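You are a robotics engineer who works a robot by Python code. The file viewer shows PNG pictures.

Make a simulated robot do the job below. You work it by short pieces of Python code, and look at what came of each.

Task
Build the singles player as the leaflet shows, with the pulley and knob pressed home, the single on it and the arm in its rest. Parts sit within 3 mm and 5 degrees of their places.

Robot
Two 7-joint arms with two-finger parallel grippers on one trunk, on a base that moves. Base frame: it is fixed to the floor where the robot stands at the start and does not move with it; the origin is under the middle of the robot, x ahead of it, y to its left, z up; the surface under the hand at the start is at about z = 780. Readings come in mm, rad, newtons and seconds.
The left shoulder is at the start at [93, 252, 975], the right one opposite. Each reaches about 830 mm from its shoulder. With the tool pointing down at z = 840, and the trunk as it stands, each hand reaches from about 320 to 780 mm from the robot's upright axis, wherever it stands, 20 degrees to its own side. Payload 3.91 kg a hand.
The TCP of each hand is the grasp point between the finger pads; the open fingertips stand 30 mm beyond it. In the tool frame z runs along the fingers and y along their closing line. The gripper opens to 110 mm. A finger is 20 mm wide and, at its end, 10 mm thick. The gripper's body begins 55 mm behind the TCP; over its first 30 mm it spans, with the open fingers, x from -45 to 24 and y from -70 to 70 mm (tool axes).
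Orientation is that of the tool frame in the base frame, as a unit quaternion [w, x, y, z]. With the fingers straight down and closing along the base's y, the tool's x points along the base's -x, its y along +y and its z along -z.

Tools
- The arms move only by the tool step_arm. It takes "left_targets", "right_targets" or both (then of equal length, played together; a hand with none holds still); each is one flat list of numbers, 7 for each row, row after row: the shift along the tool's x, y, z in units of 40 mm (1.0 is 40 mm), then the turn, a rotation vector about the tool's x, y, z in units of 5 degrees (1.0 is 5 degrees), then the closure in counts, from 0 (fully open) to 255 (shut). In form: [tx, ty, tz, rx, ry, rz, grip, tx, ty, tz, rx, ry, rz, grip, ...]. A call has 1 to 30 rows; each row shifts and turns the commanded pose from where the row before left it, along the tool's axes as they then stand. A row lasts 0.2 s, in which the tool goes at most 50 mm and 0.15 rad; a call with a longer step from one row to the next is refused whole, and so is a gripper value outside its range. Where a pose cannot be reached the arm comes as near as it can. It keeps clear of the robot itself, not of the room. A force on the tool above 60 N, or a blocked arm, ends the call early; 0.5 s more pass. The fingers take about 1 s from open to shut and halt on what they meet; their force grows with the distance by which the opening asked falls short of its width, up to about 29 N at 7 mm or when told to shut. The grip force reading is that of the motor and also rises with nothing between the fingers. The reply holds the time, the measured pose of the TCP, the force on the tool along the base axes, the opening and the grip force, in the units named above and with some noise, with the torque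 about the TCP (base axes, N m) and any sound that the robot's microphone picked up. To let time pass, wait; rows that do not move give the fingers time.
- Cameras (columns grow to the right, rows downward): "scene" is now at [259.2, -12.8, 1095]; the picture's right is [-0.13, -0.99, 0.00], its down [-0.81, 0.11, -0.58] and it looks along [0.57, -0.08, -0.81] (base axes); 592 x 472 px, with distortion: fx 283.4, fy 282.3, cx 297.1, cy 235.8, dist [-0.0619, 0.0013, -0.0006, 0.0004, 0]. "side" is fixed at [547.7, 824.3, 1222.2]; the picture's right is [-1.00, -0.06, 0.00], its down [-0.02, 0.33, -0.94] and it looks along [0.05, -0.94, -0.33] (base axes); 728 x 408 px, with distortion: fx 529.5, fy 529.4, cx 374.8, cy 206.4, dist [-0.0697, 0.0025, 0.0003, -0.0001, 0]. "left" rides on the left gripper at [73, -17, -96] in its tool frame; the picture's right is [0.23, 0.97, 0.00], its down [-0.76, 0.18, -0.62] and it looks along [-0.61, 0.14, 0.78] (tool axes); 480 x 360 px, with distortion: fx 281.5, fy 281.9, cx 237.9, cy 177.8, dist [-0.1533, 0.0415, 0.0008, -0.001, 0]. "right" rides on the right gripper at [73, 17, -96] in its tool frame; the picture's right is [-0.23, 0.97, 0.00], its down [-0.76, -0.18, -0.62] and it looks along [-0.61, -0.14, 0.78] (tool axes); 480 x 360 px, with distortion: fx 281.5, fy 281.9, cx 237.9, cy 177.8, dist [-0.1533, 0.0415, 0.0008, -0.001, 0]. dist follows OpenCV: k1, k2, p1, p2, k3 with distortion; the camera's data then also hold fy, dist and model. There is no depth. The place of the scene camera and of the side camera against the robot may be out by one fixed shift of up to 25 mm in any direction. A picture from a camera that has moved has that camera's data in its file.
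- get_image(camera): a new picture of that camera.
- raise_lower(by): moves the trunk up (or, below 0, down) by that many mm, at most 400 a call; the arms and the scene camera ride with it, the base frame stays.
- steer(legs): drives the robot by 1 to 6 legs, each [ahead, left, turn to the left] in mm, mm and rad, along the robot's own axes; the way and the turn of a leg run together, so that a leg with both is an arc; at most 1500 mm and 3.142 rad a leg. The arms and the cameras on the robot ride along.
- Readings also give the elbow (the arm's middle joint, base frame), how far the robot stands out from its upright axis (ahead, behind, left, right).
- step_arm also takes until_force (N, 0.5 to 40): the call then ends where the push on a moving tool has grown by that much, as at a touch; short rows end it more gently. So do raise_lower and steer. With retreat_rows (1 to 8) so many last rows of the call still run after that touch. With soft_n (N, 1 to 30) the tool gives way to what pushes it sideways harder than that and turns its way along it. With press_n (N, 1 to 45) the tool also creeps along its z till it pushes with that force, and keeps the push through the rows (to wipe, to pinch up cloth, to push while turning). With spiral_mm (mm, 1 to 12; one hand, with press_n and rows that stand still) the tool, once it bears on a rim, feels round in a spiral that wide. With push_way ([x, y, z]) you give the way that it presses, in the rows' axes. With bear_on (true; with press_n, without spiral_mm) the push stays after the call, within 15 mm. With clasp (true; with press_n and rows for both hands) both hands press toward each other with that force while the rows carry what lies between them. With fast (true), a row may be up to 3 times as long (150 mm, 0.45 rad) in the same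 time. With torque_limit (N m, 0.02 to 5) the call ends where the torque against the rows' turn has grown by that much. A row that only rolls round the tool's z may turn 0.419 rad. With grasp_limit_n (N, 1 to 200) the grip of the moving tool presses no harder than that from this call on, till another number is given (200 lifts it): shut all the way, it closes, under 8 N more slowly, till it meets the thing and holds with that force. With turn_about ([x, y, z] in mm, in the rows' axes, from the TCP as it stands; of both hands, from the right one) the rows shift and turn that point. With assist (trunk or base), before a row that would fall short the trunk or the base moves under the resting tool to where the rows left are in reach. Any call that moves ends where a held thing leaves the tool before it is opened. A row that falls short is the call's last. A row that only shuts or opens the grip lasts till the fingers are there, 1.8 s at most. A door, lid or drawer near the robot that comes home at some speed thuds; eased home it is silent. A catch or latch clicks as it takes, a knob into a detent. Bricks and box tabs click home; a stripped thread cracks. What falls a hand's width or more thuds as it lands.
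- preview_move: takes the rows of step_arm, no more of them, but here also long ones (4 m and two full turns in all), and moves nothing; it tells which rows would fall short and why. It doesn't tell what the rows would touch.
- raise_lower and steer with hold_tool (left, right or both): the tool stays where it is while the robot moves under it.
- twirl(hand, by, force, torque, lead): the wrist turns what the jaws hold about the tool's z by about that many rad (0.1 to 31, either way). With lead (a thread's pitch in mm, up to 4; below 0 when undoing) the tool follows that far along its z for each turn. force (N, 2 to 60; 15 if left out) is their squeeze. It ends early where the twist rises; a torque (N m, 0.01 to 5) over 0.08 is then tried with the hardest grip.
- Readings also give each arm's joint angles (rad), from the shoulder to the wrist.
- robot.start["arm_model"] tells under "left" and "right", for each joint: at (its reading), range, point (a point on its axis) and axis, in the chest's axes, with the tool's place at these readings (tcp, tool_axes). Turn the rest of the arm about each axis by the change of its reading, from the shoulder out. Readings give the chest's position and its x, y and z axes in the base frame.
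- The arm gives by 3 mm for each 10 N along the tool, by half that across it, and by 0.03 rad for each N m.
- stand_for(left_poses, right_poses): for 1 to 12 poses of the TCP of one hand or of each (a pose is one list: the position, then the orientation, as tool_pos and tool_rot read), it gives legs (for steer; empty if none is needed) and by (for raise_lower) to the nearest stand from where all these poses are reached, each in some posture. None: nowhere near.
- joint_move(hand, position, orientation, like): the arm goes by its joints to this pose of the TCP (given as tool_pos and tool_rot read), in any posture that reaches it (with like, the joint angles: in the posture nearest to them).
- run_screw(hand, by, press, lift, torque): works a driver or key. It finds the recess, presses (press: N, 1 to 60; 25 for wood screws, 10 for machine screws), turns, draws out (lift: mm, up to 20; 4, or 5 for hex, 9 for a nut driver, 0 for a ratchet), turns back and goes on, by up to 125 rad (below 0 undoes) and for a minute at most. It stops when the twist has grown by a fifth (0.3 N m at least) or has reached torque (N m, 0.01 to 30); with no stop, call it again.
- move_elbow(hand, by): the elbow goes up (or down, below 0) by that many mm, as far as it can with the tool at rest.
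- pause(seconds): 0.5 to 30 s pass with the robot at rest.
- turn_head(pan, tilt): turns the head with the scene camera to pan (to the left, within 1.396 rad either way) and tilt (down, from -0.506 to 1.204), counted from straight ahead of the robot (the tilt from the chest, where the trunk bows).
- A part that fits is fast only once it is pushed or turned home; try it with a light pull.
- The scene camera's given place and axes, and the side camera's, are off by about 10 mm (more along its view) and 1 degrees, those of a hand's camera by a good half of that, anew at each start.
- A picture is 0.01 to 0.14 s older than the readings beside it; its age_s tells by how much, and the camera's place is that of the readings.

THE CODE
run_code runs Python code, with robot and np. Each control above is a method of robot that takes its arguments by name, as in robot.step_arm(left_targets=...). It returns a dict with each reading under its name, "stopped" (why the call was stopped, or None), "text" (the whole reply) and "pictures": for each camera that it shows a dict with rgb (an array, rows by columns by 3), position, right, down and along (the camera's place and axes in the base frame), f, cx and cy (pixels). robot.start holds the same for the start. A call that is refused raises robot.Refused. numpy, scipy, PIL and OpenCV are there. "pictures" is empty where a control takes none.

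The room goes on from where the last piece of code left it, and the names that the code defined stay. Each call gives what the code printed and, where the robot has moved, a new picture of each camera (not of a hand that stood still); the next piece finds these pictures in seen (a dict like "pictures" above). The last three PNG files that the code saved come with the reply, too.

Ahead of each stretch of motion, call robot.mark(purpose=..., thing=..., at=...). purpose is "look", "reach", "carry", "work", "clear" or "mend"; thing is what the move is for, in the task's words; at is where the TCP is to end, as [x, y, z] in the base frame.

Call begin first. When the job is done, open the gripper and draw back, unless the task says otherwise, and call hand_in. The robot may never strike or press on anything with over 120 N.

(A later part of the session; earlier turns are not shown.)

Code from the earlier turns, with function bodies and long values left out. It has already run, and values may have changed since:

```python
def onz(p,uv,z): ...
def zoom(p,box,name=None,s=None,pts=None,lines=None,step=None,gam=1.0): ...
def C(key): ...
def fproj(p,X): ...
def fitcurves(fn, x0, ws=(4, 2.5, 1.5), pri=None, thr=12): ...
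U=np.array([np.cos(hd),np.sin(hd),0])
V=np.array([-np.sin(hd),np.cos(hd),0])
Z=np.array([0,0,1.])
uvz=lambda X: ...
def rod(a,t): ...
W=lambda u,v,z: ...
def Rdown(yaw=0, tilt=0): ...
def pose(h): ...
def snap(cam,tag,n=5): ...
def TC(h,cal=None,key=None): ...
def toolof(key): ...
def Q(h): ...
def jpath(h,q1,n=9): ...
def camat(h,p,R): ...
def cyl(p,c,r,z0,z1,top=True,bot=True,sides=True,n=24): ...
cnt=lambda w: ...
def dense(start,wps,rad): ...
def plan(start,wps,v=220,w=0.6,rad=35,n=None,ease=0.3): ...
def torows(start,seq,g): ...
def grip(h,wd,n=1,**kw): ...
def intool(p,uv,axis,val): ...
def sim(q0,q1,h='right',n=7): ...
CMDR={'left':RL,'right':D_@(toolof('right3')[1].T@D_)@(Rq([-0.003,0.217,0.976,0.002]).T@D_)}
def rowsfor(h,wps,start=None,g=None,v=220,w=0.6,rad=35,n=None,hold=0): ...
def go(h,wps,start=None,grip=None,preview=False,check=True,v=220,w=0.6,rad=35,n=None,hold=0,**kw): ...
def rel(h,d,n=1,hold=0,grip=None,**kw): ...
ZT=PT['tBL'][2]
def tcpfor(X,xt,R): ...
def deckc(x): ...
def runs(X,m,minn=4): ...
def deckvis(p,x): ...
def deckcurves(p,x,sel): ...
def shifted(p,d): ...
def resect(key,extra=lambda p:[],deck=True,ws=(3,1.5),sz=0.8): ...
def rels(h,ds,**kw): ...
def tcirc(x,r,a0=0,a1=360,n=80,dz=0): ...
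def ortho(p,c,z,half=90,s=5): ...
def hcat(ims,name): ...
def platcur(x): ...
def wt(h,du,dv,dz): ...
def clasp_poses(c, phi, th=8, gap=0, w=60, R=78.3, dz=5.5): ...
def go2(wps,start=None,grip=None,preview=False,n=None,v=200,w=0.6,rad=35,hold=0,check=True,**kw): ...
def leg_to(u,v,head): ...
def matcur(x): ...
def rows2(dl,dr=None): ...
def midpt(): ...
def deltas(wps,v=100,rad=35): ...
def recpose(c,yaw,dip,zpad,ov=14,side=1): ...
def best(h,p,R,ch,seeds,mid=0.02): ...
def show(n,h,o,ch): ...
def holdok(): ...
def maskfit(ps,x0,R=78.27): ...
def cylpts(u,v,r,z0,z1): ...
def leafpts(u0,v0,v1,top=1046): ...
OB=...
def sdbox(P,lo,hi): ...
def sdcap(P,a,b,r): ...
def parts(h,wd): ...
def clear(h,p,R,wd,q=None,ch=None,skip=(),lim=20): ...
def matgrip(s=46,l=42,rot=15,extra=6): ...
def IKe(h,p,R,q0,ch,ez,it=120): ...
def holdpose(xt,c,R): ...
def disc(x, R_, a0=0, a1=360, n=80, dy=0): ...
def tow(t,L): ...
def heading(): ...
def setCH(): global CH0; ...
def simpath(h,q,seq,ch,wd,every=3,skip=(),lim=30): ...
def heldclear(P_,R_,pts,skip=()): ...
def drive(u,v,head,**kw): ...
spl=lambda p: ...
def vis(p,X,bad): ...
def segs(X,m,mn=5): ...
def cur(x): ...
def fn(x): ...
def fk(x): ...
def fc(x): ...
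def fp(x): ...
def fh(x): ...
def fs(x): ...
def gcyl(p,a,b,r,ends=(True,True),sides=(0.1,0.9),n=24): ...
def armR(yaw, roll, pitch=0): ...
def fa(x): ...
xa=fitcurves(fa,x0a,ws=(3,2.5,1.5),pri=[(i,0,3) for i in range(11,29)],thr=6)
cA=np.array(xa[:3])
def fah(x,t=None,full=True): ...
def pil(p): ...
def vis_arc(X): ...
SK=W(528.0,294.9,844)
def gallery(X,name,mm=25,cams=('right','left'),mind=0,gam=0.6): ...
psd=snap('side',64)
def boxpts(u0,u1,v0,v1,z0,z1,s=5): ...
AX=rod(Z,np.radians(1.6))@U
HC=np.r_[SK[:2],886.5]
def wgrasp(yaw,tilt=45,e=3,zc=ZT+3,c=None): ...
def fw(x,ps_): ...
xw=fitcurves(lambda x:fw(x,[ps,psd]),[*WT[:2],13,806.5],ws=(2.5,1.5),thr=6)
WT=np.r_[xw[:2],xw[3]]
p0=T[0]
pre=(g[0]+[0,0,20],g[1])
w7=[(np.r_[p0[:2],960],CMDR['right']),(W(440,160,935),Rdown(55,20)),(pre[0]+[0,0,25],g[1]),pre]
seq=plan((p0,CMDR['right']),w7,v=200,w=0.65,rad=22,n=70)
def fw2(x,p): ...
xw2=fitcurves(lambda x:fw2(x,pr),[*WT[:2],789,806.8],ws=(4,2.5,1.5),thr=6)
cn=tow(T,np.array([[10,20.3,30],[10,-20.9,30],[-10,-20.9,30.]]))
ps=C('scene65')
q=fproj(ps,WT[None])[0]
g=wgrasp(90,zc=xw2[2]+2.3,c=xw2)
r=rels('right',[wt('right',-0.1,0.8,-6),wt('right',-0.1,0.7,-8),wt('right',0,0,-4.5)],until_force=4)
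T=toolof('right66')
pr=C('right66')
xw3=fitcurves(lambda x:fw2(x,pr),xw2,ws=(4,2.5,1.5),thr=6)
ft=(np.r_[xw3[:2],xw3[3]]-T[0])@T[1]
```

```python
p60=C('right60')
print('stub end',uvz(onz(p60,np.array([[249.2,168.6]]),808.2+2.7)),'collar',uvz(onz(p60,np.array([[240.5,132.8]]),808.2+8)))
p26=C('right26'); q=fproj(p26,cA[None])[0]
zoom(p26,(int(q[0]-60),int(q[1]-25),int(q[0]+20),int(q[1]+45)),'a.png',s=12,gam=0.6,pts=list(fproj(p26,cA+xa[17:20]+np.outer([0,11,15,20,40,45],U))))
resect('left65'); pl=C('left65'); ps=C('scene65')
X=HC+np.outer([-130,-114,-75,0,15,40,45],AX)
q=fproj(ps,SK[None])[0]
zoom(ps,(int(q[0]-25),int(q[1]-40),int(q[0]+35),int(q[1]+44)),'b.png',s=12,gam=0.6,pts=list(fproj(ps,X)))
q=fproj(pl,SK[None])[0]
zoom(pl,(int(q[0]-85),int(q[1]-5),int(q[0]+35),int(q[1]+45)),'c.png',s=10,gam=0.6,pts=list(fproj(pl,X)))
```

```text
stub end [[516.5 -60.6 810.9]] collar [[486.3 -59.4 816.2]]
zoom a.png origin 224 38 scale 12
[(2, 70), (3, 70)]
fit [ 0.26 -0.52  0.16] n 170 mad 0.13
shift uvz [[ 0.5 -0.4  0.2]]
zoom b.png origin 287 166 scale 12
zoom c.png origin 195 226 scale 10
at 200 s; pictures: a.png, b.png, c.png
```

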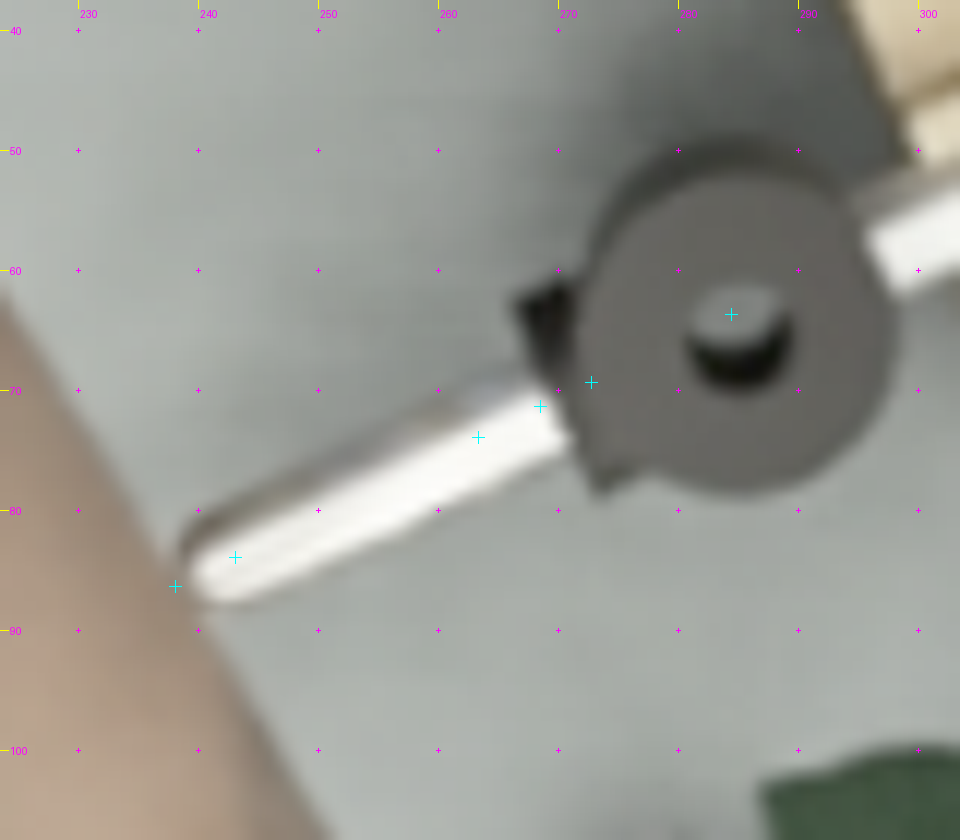

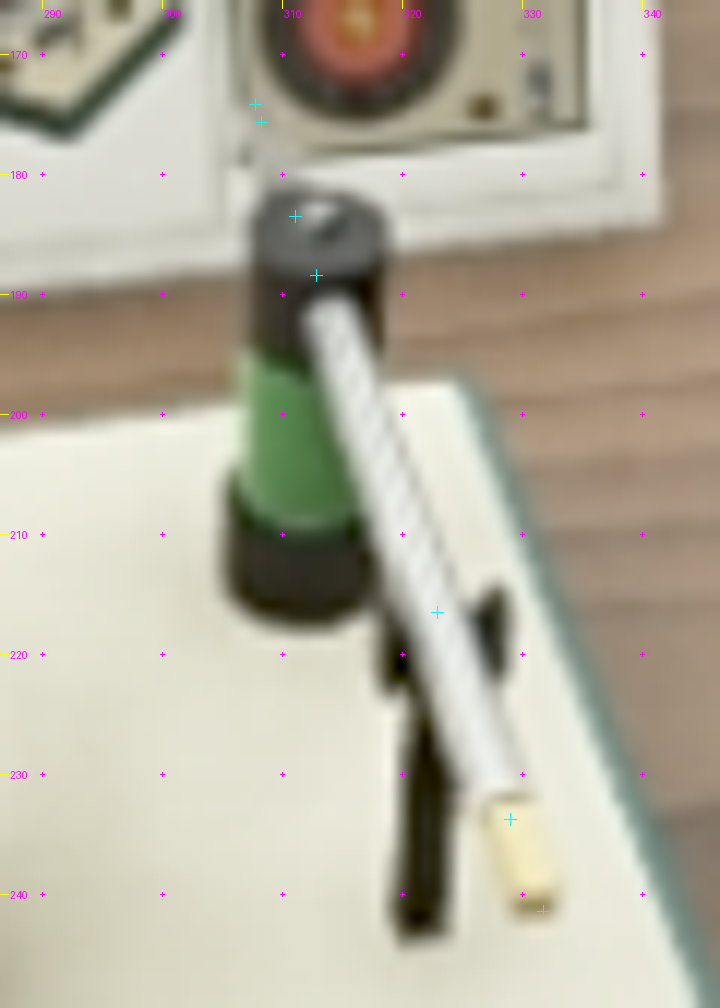

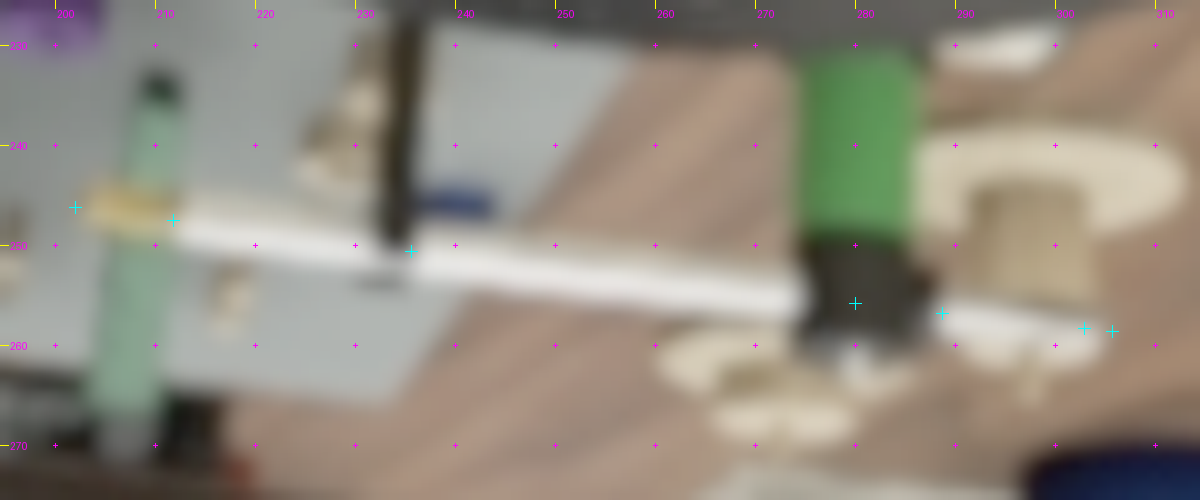

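```python
AX=rod(Z,np.radians(1.4))@U
xtW=np.array([-2.4,-0.3,21.1]); RW=Rdown(181.4,-45)
hovW=holdpose(xtW,HC+53*AX,RW); finW=holdpose(xtW,HC+13.5*AX,RW)
T=toolof('right67')
w8=[(T[0]+[0,0,45],CMDR['right']),(W(535,215,925),Rdown(150,-15)),(hovW[0]+6*AX+[0,0,30],RW),hovW]
seq=plan((T[0],CMDR['right']),w8,v=180,w=0.6,rad=25)
print(len(seq)); print([c for p,R in seq[2:] for c in clear('right',p,R,25,skip=('wt',),lim=20)])
print([heldclear(p,R,np.array([[4,0,27.5]]),skip=('wt',)) for p,R in seq][-8:])
robot.mark(purpose='carry',thing='counterweight',at=[float(a) for a in finW[0]])
r=go('right',w8,start=T[0],v=180,w=0.6,rad=25)
for c_ in ('right','scene','left'): snap(c_,68)
Traw=toolof('right68')
for c_ in ('scene','left'): resect(c_+'68')
pr=C('right68'); ps=C('scene68'); pl=C('left68'); T=toolof('right68'); print(uvz(T[0]),uvz(hovW[0]))
def armcurves(p,c=None,ax=None):
    c=HC if c is None else c; ax=AX if ax is None else ax
    return gcyl(p,c-9.8*Z,c+9.8*Z,10.86)+gcyl(p,c+13.5*ax,c+42*ax,3.5)+gcyl(p,c-11*ax,c-113*ax,4,ends=(False,True))
def wcur(p,T): return gcyl(p,tow(T,xtW[None])[0],tow(T,(xtW+17.9*np.array([.7071,0,.7071]))[None])[0],12.9)
zoom(pr,(150,70,320,250),'a.png',s=6,gam=0.6,lines=[fproj(pr,l) for _,l in armcurves(pr)[:-3]+wcur(pr,T)])
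q=fproj(ps,SK[None])[0]
zoom(ps,(int(q[0]-35),int(q[1]-60),int(q[0]+35),int(q[1]+10)),'b.png',s=12,gam=0.6,lines=[fproj(ps,l) for _,l in wcur(ps,T)])
q=fproj(pl,SK[None])[0]
zoom(pl,(int(q[0]-25),int(q[1]-5),int(q[0]+60),int(q[1]+55)),'c.png',s=12,gam=0.6,lines=[fproj(pl,l) for _,l in wcur(pl,T)])
```

```text
23
[(16.3, 'tonearm', 'tip-'), (11.4, 'tonearm', 'tip-'), (14.8, 'tonearm', 'tip-'), (18.0, 'tonearm', 'tip-'), (9.2, 'tonearm', 'tip-'), (8.1, 'tonearm', 'tip-'), (19.4, 'pillar', 'fin-')]
[(61.8, 'tonearm'), (53.8, 'tonearm'), (42.9, 'tonearm'), (35.4, 'tonearm'), (31.8, 'tonearm'), (29.6, 'tonearm'), (21.3, 'tonearm'), (20.4, 'tonearm')]
t 205.3 stopped: None {"right joints allow a turn about the tool's z of": [5.411, -1.745]}
  right uvz [568.1 296.1 903.7] q [0.078, 0.905, -0.188, 0.374] F [0.  0.4 0.1] T [0.05, 0.02, -0.02] w 24.5 gf 29.5 j [1.955, 0.524, -1.501, 1.635, 0.703, -1.271, -1.89]
[(1, 56), (2, 14), (2, 49), (3, 39), (3, 9)]
fit [-0.07 -0.67  0.33] n 197 mad 0.1
shift uvz [[ 0.2 -0.6  0.3]]
[(2, 70), (3, 70)]
fit [ 0.24 -0.54  0.17] n 170 mad 0.11
shift uvz [[ 0.4 -0.4  0.2]]
[[568.  296.3 903.8]] [[567.8 295.6 903.1]]
zoom a.png origin 150 70 scale 6
zoom b.png origin 277 146 scale 12
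zoom c.png origin 255 226 scale 12
at 205 s; pictures: scene, right, side, a.png, b.png, c.png
```

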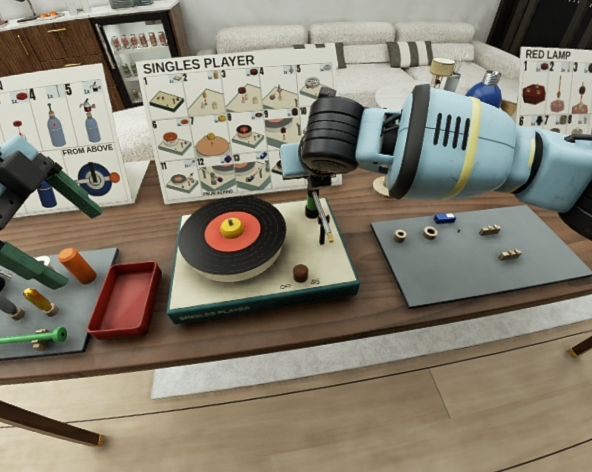

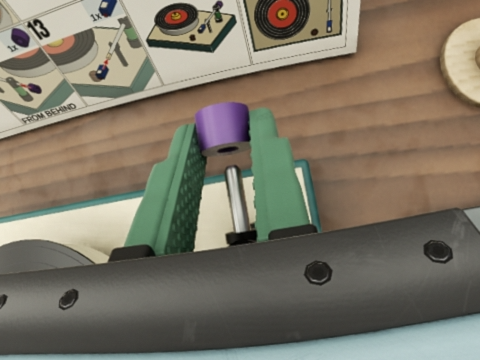

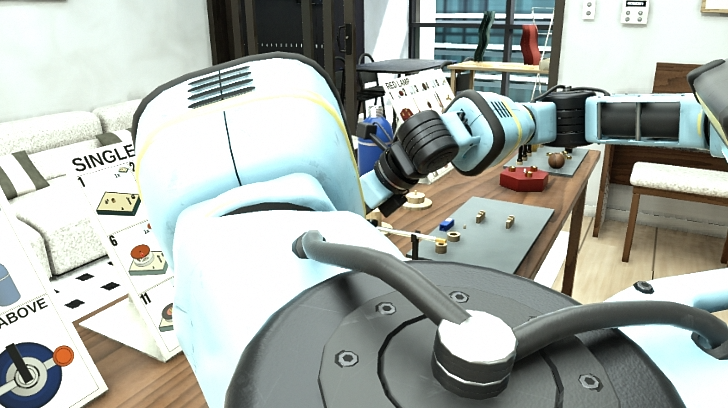

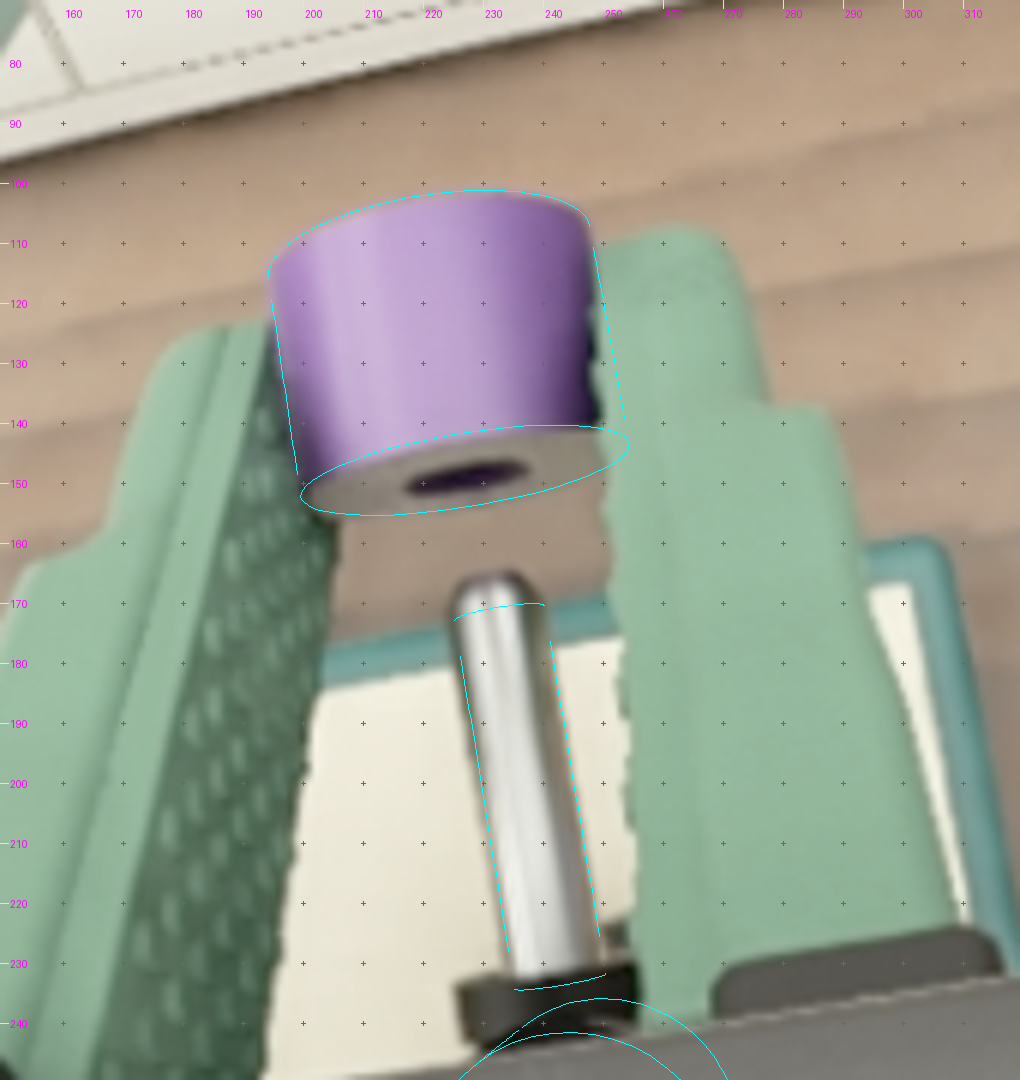

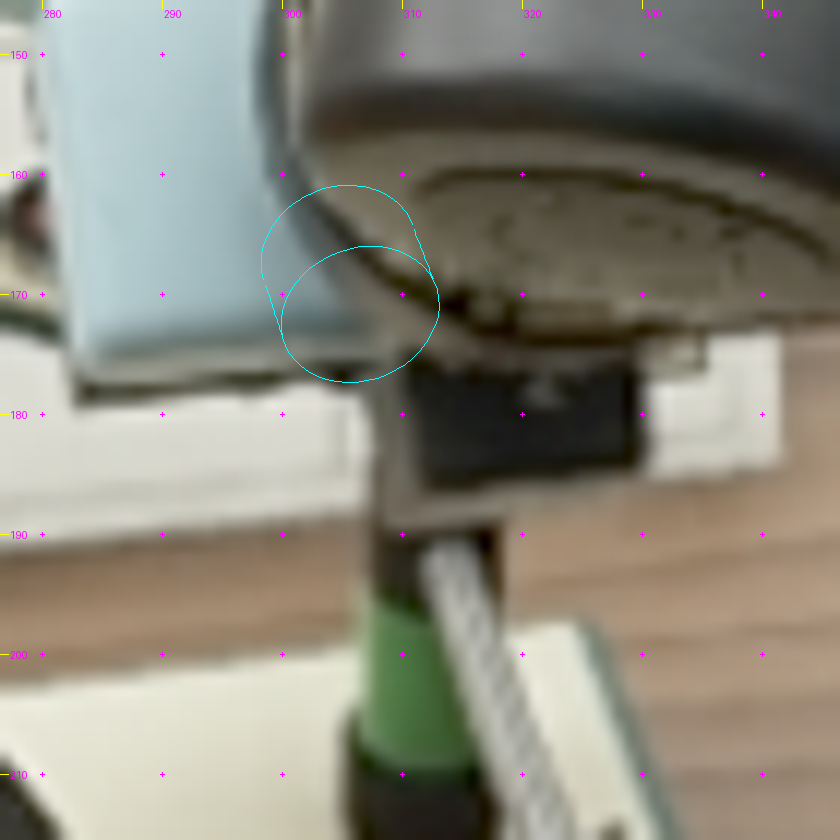

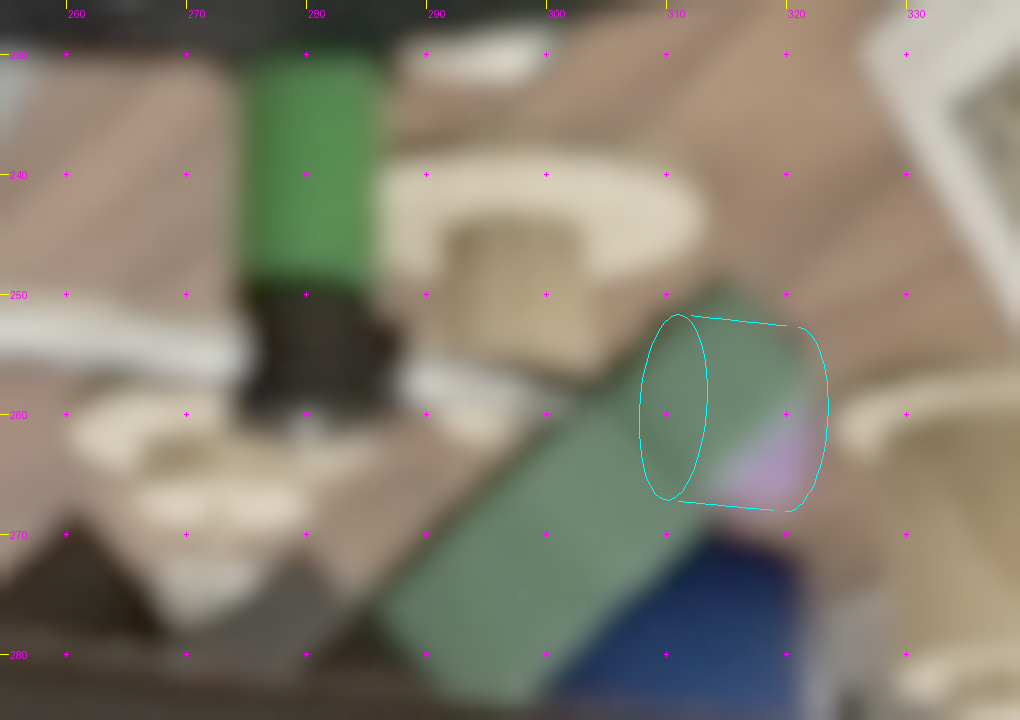

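```python
def fst(x):
    ax=rod(Z,np.radians(x[1]))@U; c=HC+43.5*AX+x[0]*V
    return gcyl(pr,c-28*ax,c-5*ax,x[2],ends=(False,False),sides=(0,1))
xst=fitcurves(fst,[0.5,1.4,3.6],ws=(1.2,1),thr=5)
t=TC('right',key='right68')
def fwh(x):
    a=np.array([np.sin(np.radians(x[3])),0,np.cos(np.radians(x[3]))]); c=np.array(x[:3])
    return gcyl(t,c,c+17.9*a,12.88,sides=None)+gcyl(t,c,c+17.9*a,x[4],ends=(True,False),sides=None)
xwh=fitcurves(fwh,[*xtW,45,5],ws=(2,1.2),thr=5)
t=TC('right',key='right67'); xwh0=fitcurves(fwh,[*xtW,45,5],ws=(2,1.2),thr=5); t=TC('right',key='right68')
fc_=tow(T,xwh[None,:3])[0]; print(uvz(fc_), uvz(HC+53*AX+xst[0]*V))
a_=T[1]@np.array([np.sin(np.radians(xwh[3])),0,np.cos(np.radians(xwh[3]))]); print(np.degrees(a_@V),np.degrees(a_[2]))
zoom(pr,(185,90,275,245),'a.png',s=7,gam=0.6,lines=[fproj(p,l) for p,l in fst(xst)+fwh(xwh)])
```

```text
fit [0.29 1.43 3.84] n 48 mad 0.1
fit [-2.23 -0.15 20.12 45.14  5.08] n 132 mad 0.12
fit [-2.45 -0.15 20.5  44.59  5.27] n 136 mad 0.1
[[580.6 296.8 888. ]] [[581.  296.5 886.5]]
1.4639727340764643 0.04073275961767493
zoom a.png origin 185 90 scale 7
at 205 s; pictures: a.png
```

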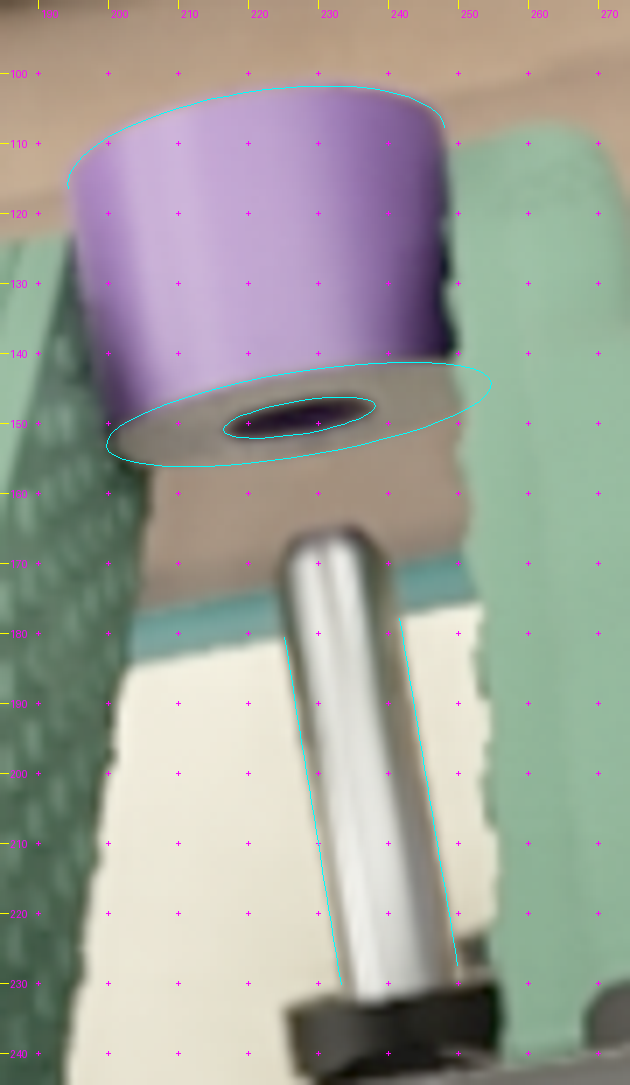

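```python
def wd(vec): return CMDR['right'].T@np.array(vec,float)
robot.mark(purpose='work',thing='counterweight',at=[float(a) for a in finW[0]])
r=rels('right',[wd(-2.5*AX-0.2*V-0.6*Z),wd(-3*AX-0.1*V-0.3*Z)]+[wd(-3*AX)]*4,until_force=3)
for c_ in ('right','scene','left'): snap(c_,69)
for c_ in ('scene','left'): resect(c_+'69')
pr=C('right69'); ps=C('scene69'); pl=C('left69'); T=toolof('right69'); print(uvz(T[0]),uvz(tow(T,xwh[None,:3])))
t=TC('right',key='right69'); xwh1=fitcurves(fwh,xwh,ws=(2,1.2),thr=5)
zoom(pr,(170,80,290,250),'a.png',s=6,gam=0.6)
X=HC+np.outer([-128,-113,-75,0,15],AX)
q=fproj(pl,SK[None])[0]
zoom(pl,(int(q[0]-85),int(q[1]-5),int(q[0]+50),int(q[1]+50)),'c.png',s=9,gam=0.6,pts=list(fproj(pl,X)))
```

```text
t 207.1 stopped: stopped in row 6 (right hand): the force on the tool changed by as much as was asked; the commanded pose now lies on the row's line, as far along as the tool got {"right joints allow a turn about the tool's z of": [5.411, -1.745], 'stopped in row 6 (right hand)': "the force on the tool changed by as much as was asked; the commanded pose now lies on the row's line, as far along as the tool got"}
  right uvz [553.7 296.5 902.4] q [0.077, 0.905, -0.189, 0.373] F [-0.6  0.2 -0.8] T [-0.01, 0.03, 0.0] w 24.5 gf 29.3 j [1.95, 0.545, -1.501, 1.696, 0.693, -1.3, -1.862]
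[(1, 57), (2, 14), (2, 49), (3, 39), (3, 9)]
fit [ 0.01 -0.56  0.39] n 198 mad 0.09
shift uvz [[ 0.2 -0.5  0.4]]
[(2, 11), (2, 49), (3, 70)]
fit [ 0.58 -0.59  0.09] n 160 mad 0.15
shift uvz [[ 0.8 -0.3  0.1]]
[[553.8 296.1 902.6]] [[566.4 296.6 886.7]]
fit [-2.2  -0.15 20.01 44.82  5.12] n 123 mad 0.16
zoom a.png origin 170 80 scale 6
zoom c.png origin 195 226 scale 9
at 207 s; pictures: scene, right, side, a.png, c.png
```

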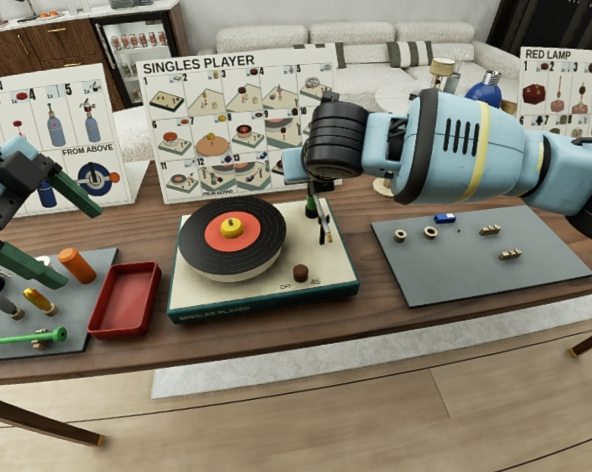

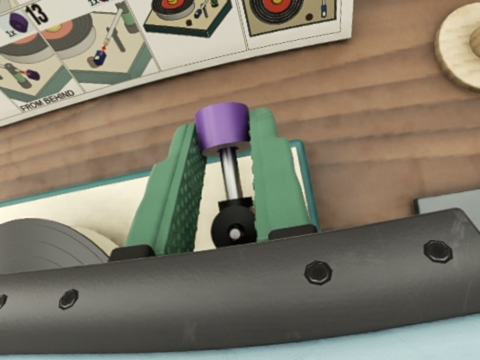

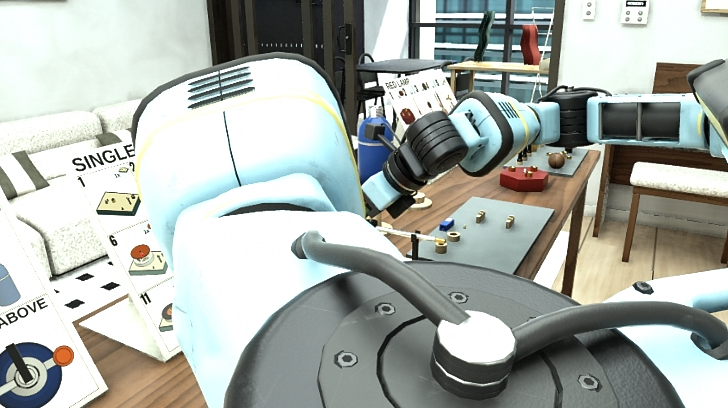

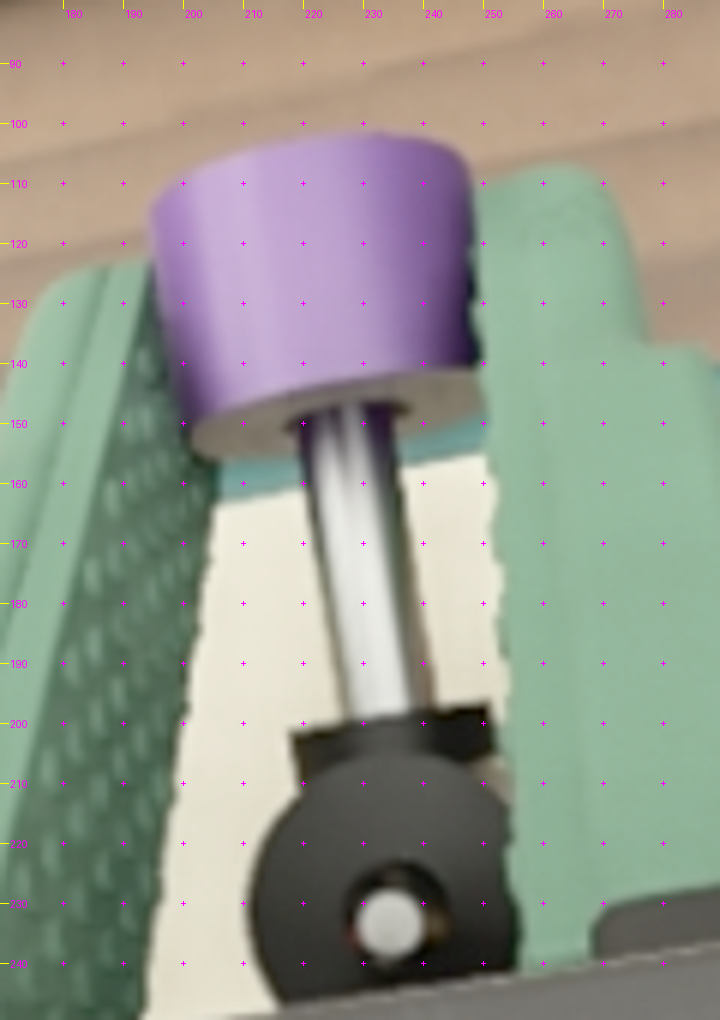

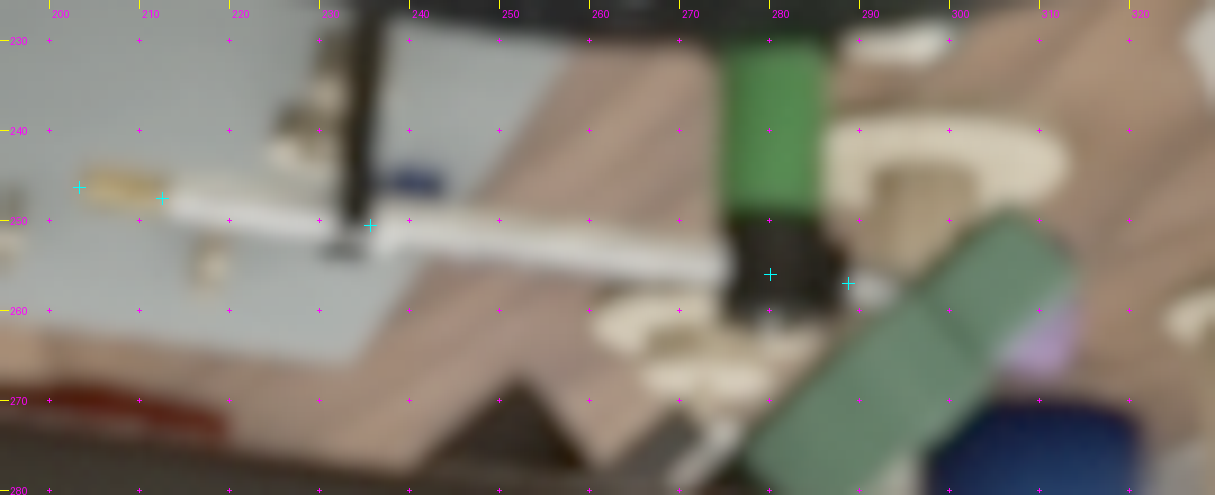

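```python
r=rels('right',[wd(-2*AX)]+[wd(-3*AX)]*7+[wd(-2*AX)]*3,until_force=5)
for c_ in ('right','scene','left'): snap(c_,70)
for c_ in ('scene','left'): resect(c_+'70')
pr=C('right70'); ps=C('scene70'); pl=C('left70'); T=toolof('right70'); print(uvz(T[0]),uvz(tow(T,xwh[None,:3])))
zoom(pr,(170,80,290,250),'a.png',s=6,gam=0.6)
q=fproj(pl,SK[None])[0]
zoom(pl,(int(q[0]-85),int(q[1]-5),int(q[0]+50),int(q[1]+50)),'c.png',s=9,gam=0.6,pts=list(fproj(pl,X)))
```

```text
t 209.6 stopped: None {"right joints allow a turn about the tool's z of": [5.236, -1.745]}
  right uvz [526.3 297.2 903. ] q [0.079, 0.904, -0.189, 0.376] F [2.3 0.2 3.3] T [-0.02, -0.09, 0.02] w 24.5 gf 28.9 j [1.939, 0.579, -1.503, 1.813, 0.665, -1.358, -1.803]
[(1, 10), (1, 51), (2, 14), (2, 48), (3, 39), (3, 9)]
fit [-0.11 -0.62  0.37] n 201 mad 0.1
shift uvz [[ 0.2 -0.6  0.4]]
[(2, 70), (3, 70)]
fit [ 0.25 -0.44  0.13] n 170 mad 0.11
shift uvz [[ 0.4 -0.3  0.1]]
[[527.2 296.  903.2]] [[539.9 296.5 887.4]]
zoom a.png origin 170 80 scale 6
zoom c.png origin 195 226 scale 9
at 210 s; pictures: scene, right, side, a.png, c.png
```

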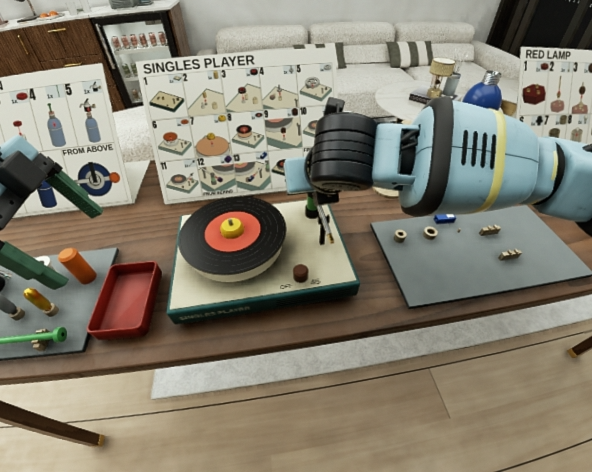

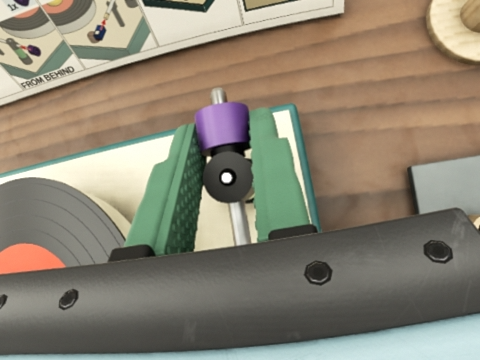

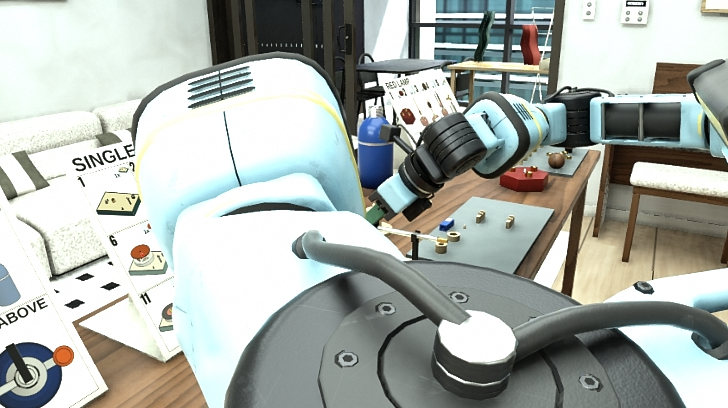

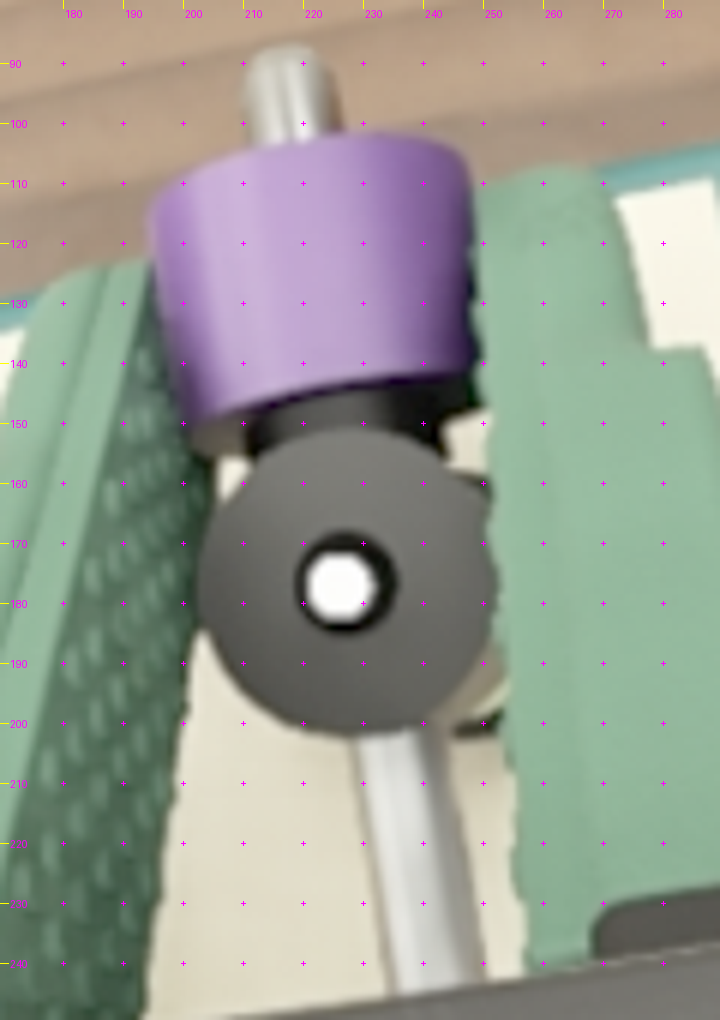

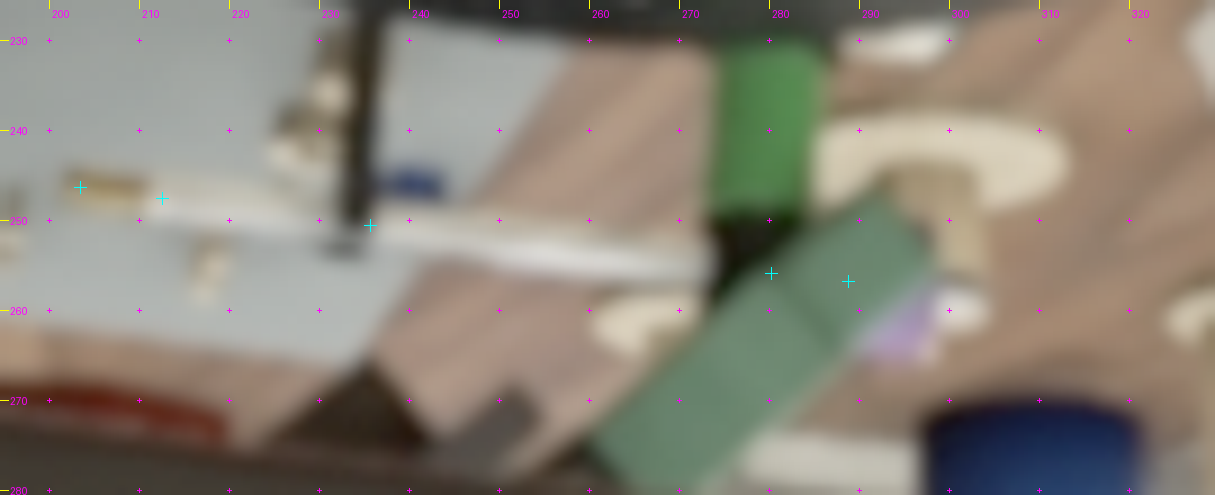

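```python
CT=W(500,10,802)
gallery(CT,'a.png',mm=32,gam=0.5)
p60=C('right60')
cs=np.array([[331.2,113.0],[394.6,105.0],[391.5,127.7],[331.3,134.8]])
for z in (801,802,803): print(uvz(onz(p60,cs,z)))
print(uvz(onz(p60,np.array([[326.3,104.6],[385.6,96.4]]),788.2)))
psd=snap('side',70,n=12); q=fproj(psd,CT[None])[0]
zoom(psd,(int(q[0]-12),int(q[1]-8),int(q[0]+12),int(q[1]+16)),'b.png',s=36,gam=0.5)
```

```text
[('right3', array([409., 184.]), 271), ('right4', array([441., 239.]), 237), ('right5', array([442., 238.]), 237), ('right11', array([469., 128.]), 216), ('right17', array([ 92., 167.]), 244), ('right18', array([ 76., 193.]), 223), ('right26', array([285., 128.]), 300), ('left26', array([185., 126.]), 294), ('right28', array([446., 250.]), 301), ('right29', array([431., 223.]), 312), ('right31', array([355.,  93.]), 285), ('left31', array([118., 111.]), 294), ('left33', array([193., 152.]), 384), ('left36', array([193., 152.]), 384), ('right41', array([382., 158.]), 203), ('right42', array([409., 199.]), 178), ('right56', array([169., 137.]), 226), ('right57', array([153., 185.]), 181), ('right60', array([355., 119.]), 186), ('right61', array([348., 135.]), 171), ('right62', array([348., 135.]), 171)]
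[[493.6  -4.4 801. ]
 [495.9  35.4 801. ]
 [512.1  34.8 801. ]
 [509.2  -4.9 801. ]]
[[493.   -4.7 802. ]
 [495.4  34.9 802. ]
 [511.4  34.3 802. ]
 [508.5  -5.2 802. ]]
[[492.4  -4.9 803. ]
 [494.8  34.4 803. ]
 [510.7  33.8 803. ]
 [507.9  -5.4 803. ]]
[[494.   -4.2 788.2]
 [495.9  35.1 788.2]]
zoom b.png origin 436 212 scale 36
at 210 s; pictures: a.png, b.png
```

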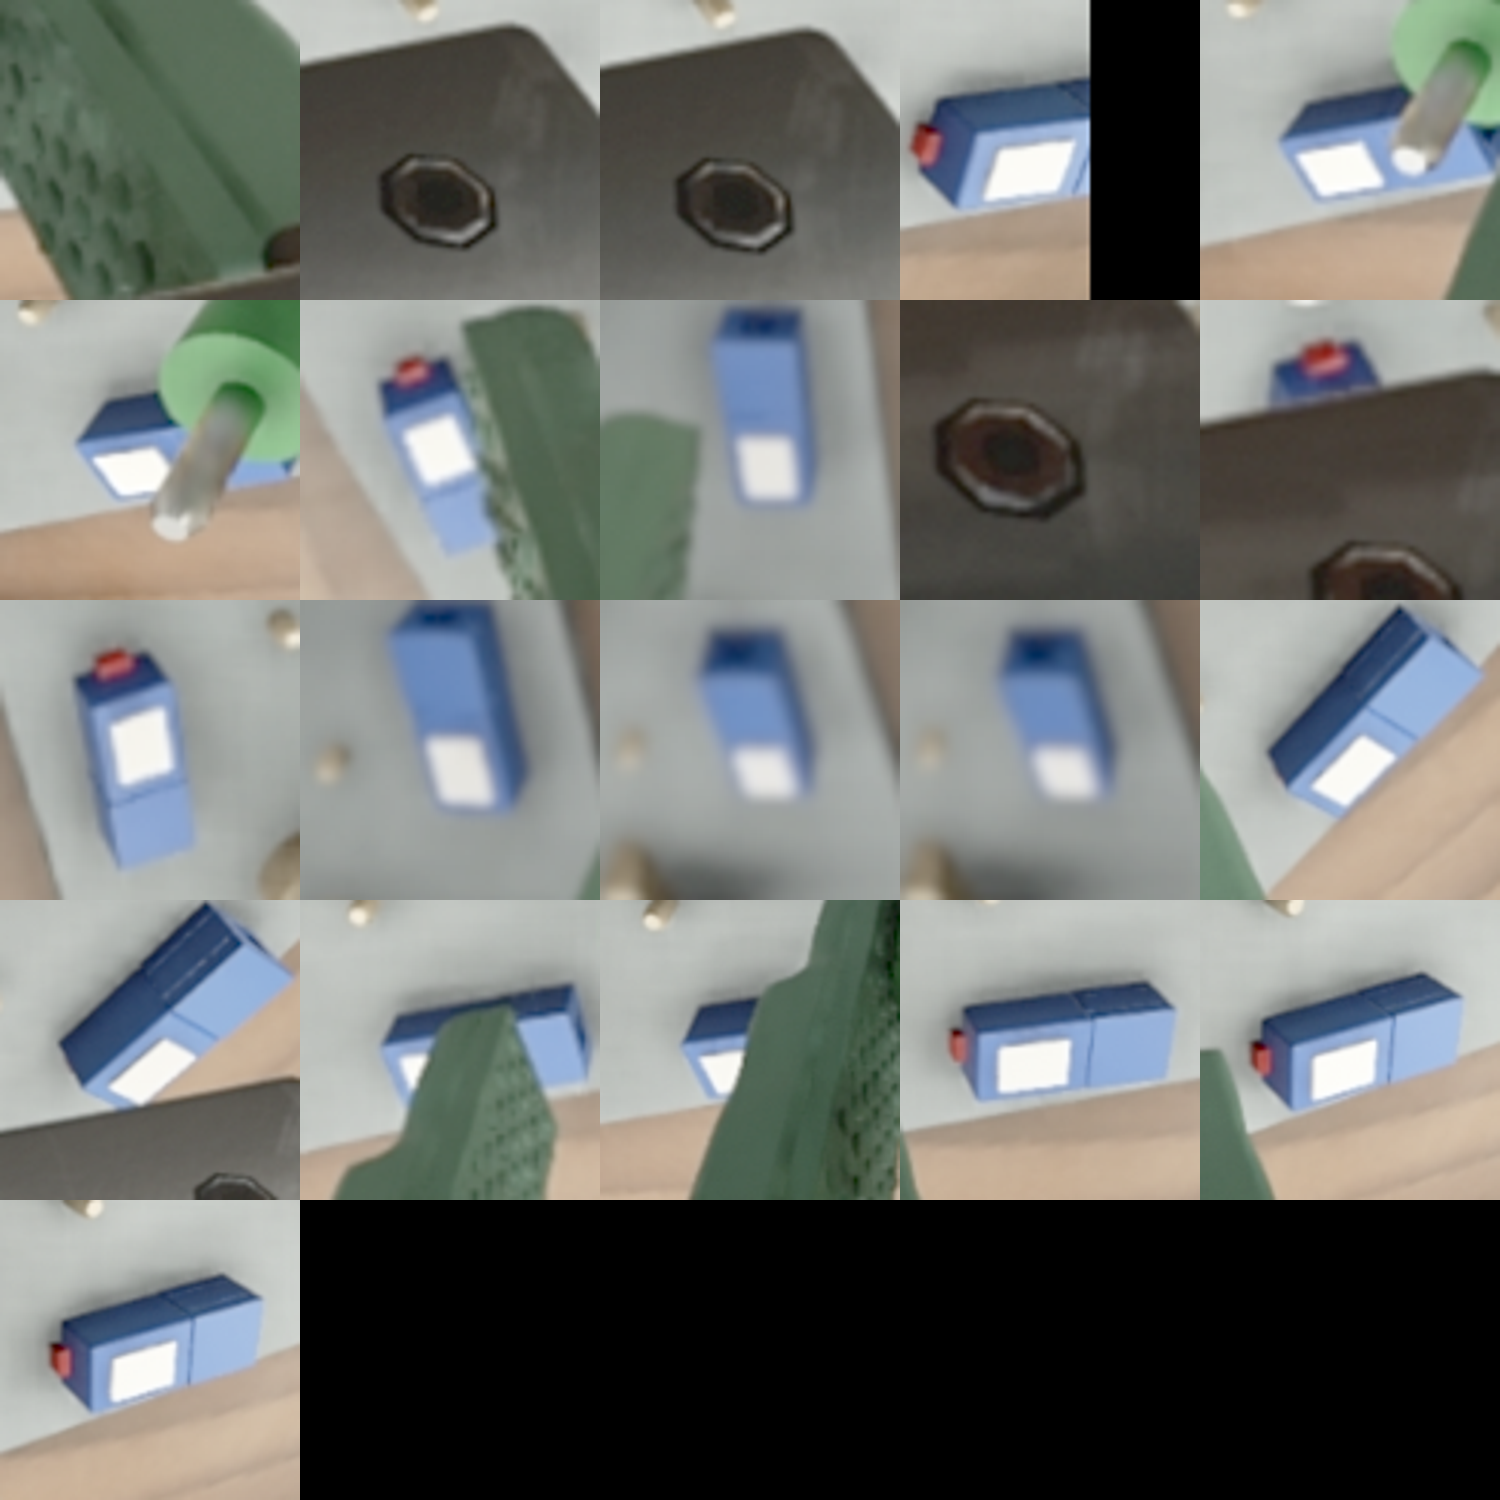

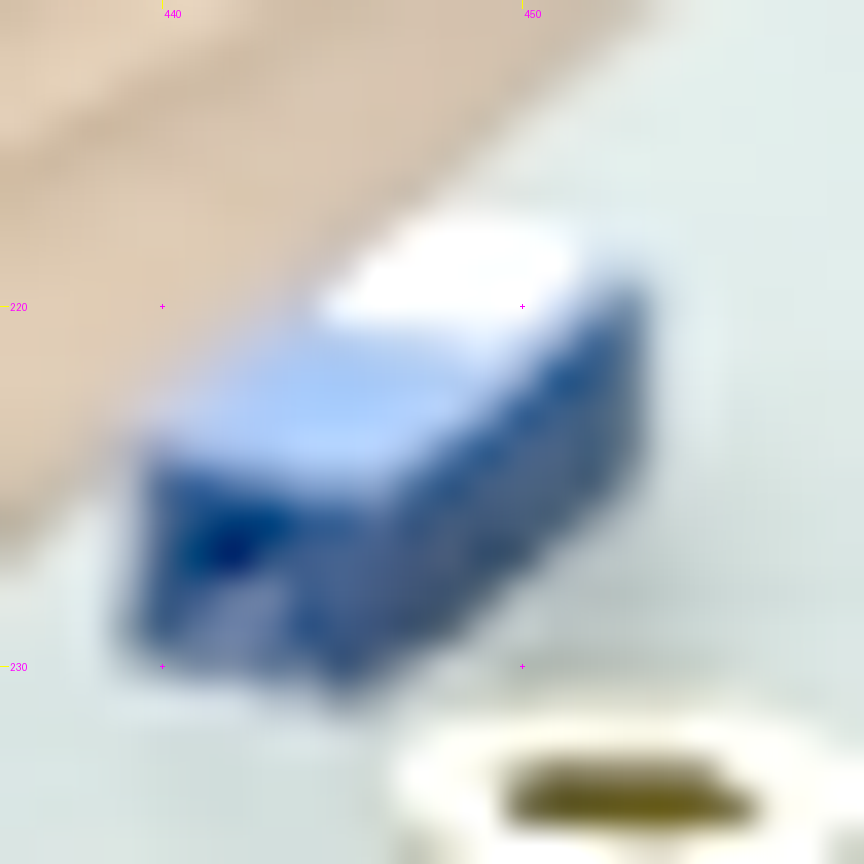

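```python
CT=W(503,15.3,800.5)
OB['wt']=np.vstack([HC+a*AX+13*(np.outer(np.cos(np.linspace(0,6.28,24)),Z)+np.outer(np.sin(np.linspace(0,6.28,24)),V)) for a in (14,20,26,32)])
p0=T[0]; RCt=Rdown(86.3)
w9=[(p0+[0,0,62]-18*AX,RW),(W(505,130,925),Rdown(125,-18)),(np.r_[CT[:2],880],RCt),(np.r_[CT[:2],843],RCt)]
seq=plan((p0,CMDR['right']),w9,v=200,w=0.65,rad=22,n=90)
print(sorted([c for p,R in seq for c in clear('right',p,R,37,lim=20)])[:3])
go('right',w9,start=p0,v=200,w=0.65,rad=22,preview=True)
robot.mark(purpose='clear',thing='counterweight',at=[float(a) for a in w9[0][0]])
grip('right',37)
snap('right',71)
robot.mark(purpose='reach',thing='cartridge',at=[float(CT[0]),float(CT[1]),820.])
r=go('right',w9,start=pose('right')[0],v=200,w=0.65,rad=22)
for c_ in ('right','scene','left'): snap(c_,72)
for c_ in ('scene','left'): resect(c_+'72')
pr=C('right72'); ps=C('scene72'); pl=C('left72'); T=toolof('right72'); print(uvz(T[0]))
zoom(pr,(170,50,290,190),'a.png',s=7,gam=0.6)
X=HC+np.outer([-128,-113,-75,0,13.5,31.5,44],AX)
q=fproj(ps,SK[None])[0]
zoom(ps,(int(q[0]-25),int(q[1]-40),int(q[0]+35),int(q[1]+44)),'b.png',s=12,gam=0.6,pts=list(fproj(ps,X)))
q=fproj(pl,SK[None])[0]
zoom(pl,(int(q[0]-85),int(q[1]-5),int(q[0]+50),int(q[1]+50)),'c.png',s=9,gam=0.6,pts=list(fproj(pl,X)))
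```

```text
[(4.4, 'wt', 'tip+'), (4.4, 'wt', 'tip+'), (4.6, 'wt', 'tip+')]
19 rows: every row is in reach
t 210.6 stopped: None {'left_mean force': [-0.27, 0.13, 0.17], 'right_mean force': [0.67, -0.05, 0.21], "right joints allow a turn about the tool's z of": [5.236, -1.745]}
  right uvz [526.2 297.2 902.8] q [0.079, 0.903, -0.188, 0.377] F [-0.7 -0.3 -0.4] T [0.02, 0.02, 0.01] w 36.7 gf 0.0 j [1.939, 0.579, -1.503, 1.813, 0.663, -1.358, -1.803]
t 215.3 stopped: None {"right joints allow a turn about the tool's z of": [4.189, -1.92]}
  right uvz [502.6  13.  843. ] q [-0.003, -0.512, 0.859, 0.0] F [-0.   0.1  0.1] T [-0.02, -0.02, 0.03] w 36.7 gf 0.1 j [1.768, 0.892, -1.169, 1.299, 1.328, -1.644, -1.101]
[(1, 62), (2, 70), (3, 39), (3, 9)]
fit [-0.08 -0.6   0.28] n 209 mad 0.1
shift uvz [[ 0.2 -0.6  0.3]]
[(2, 70), (3, 70)]
fit [ 0.22 -0.54  0.18] n 170 mad 0.11
shift uvz [[ 0.4 -0.4  0.2]]
[[502.9  12.9 842.3]]
zoom a.png origin 170 50 scale 7
zoom b.png origin 287 166 scale 12
zoom c.png origin 195 226 scale 9
at 215 s; pictures: scene, right, side, a.png, b.png, c.png
```

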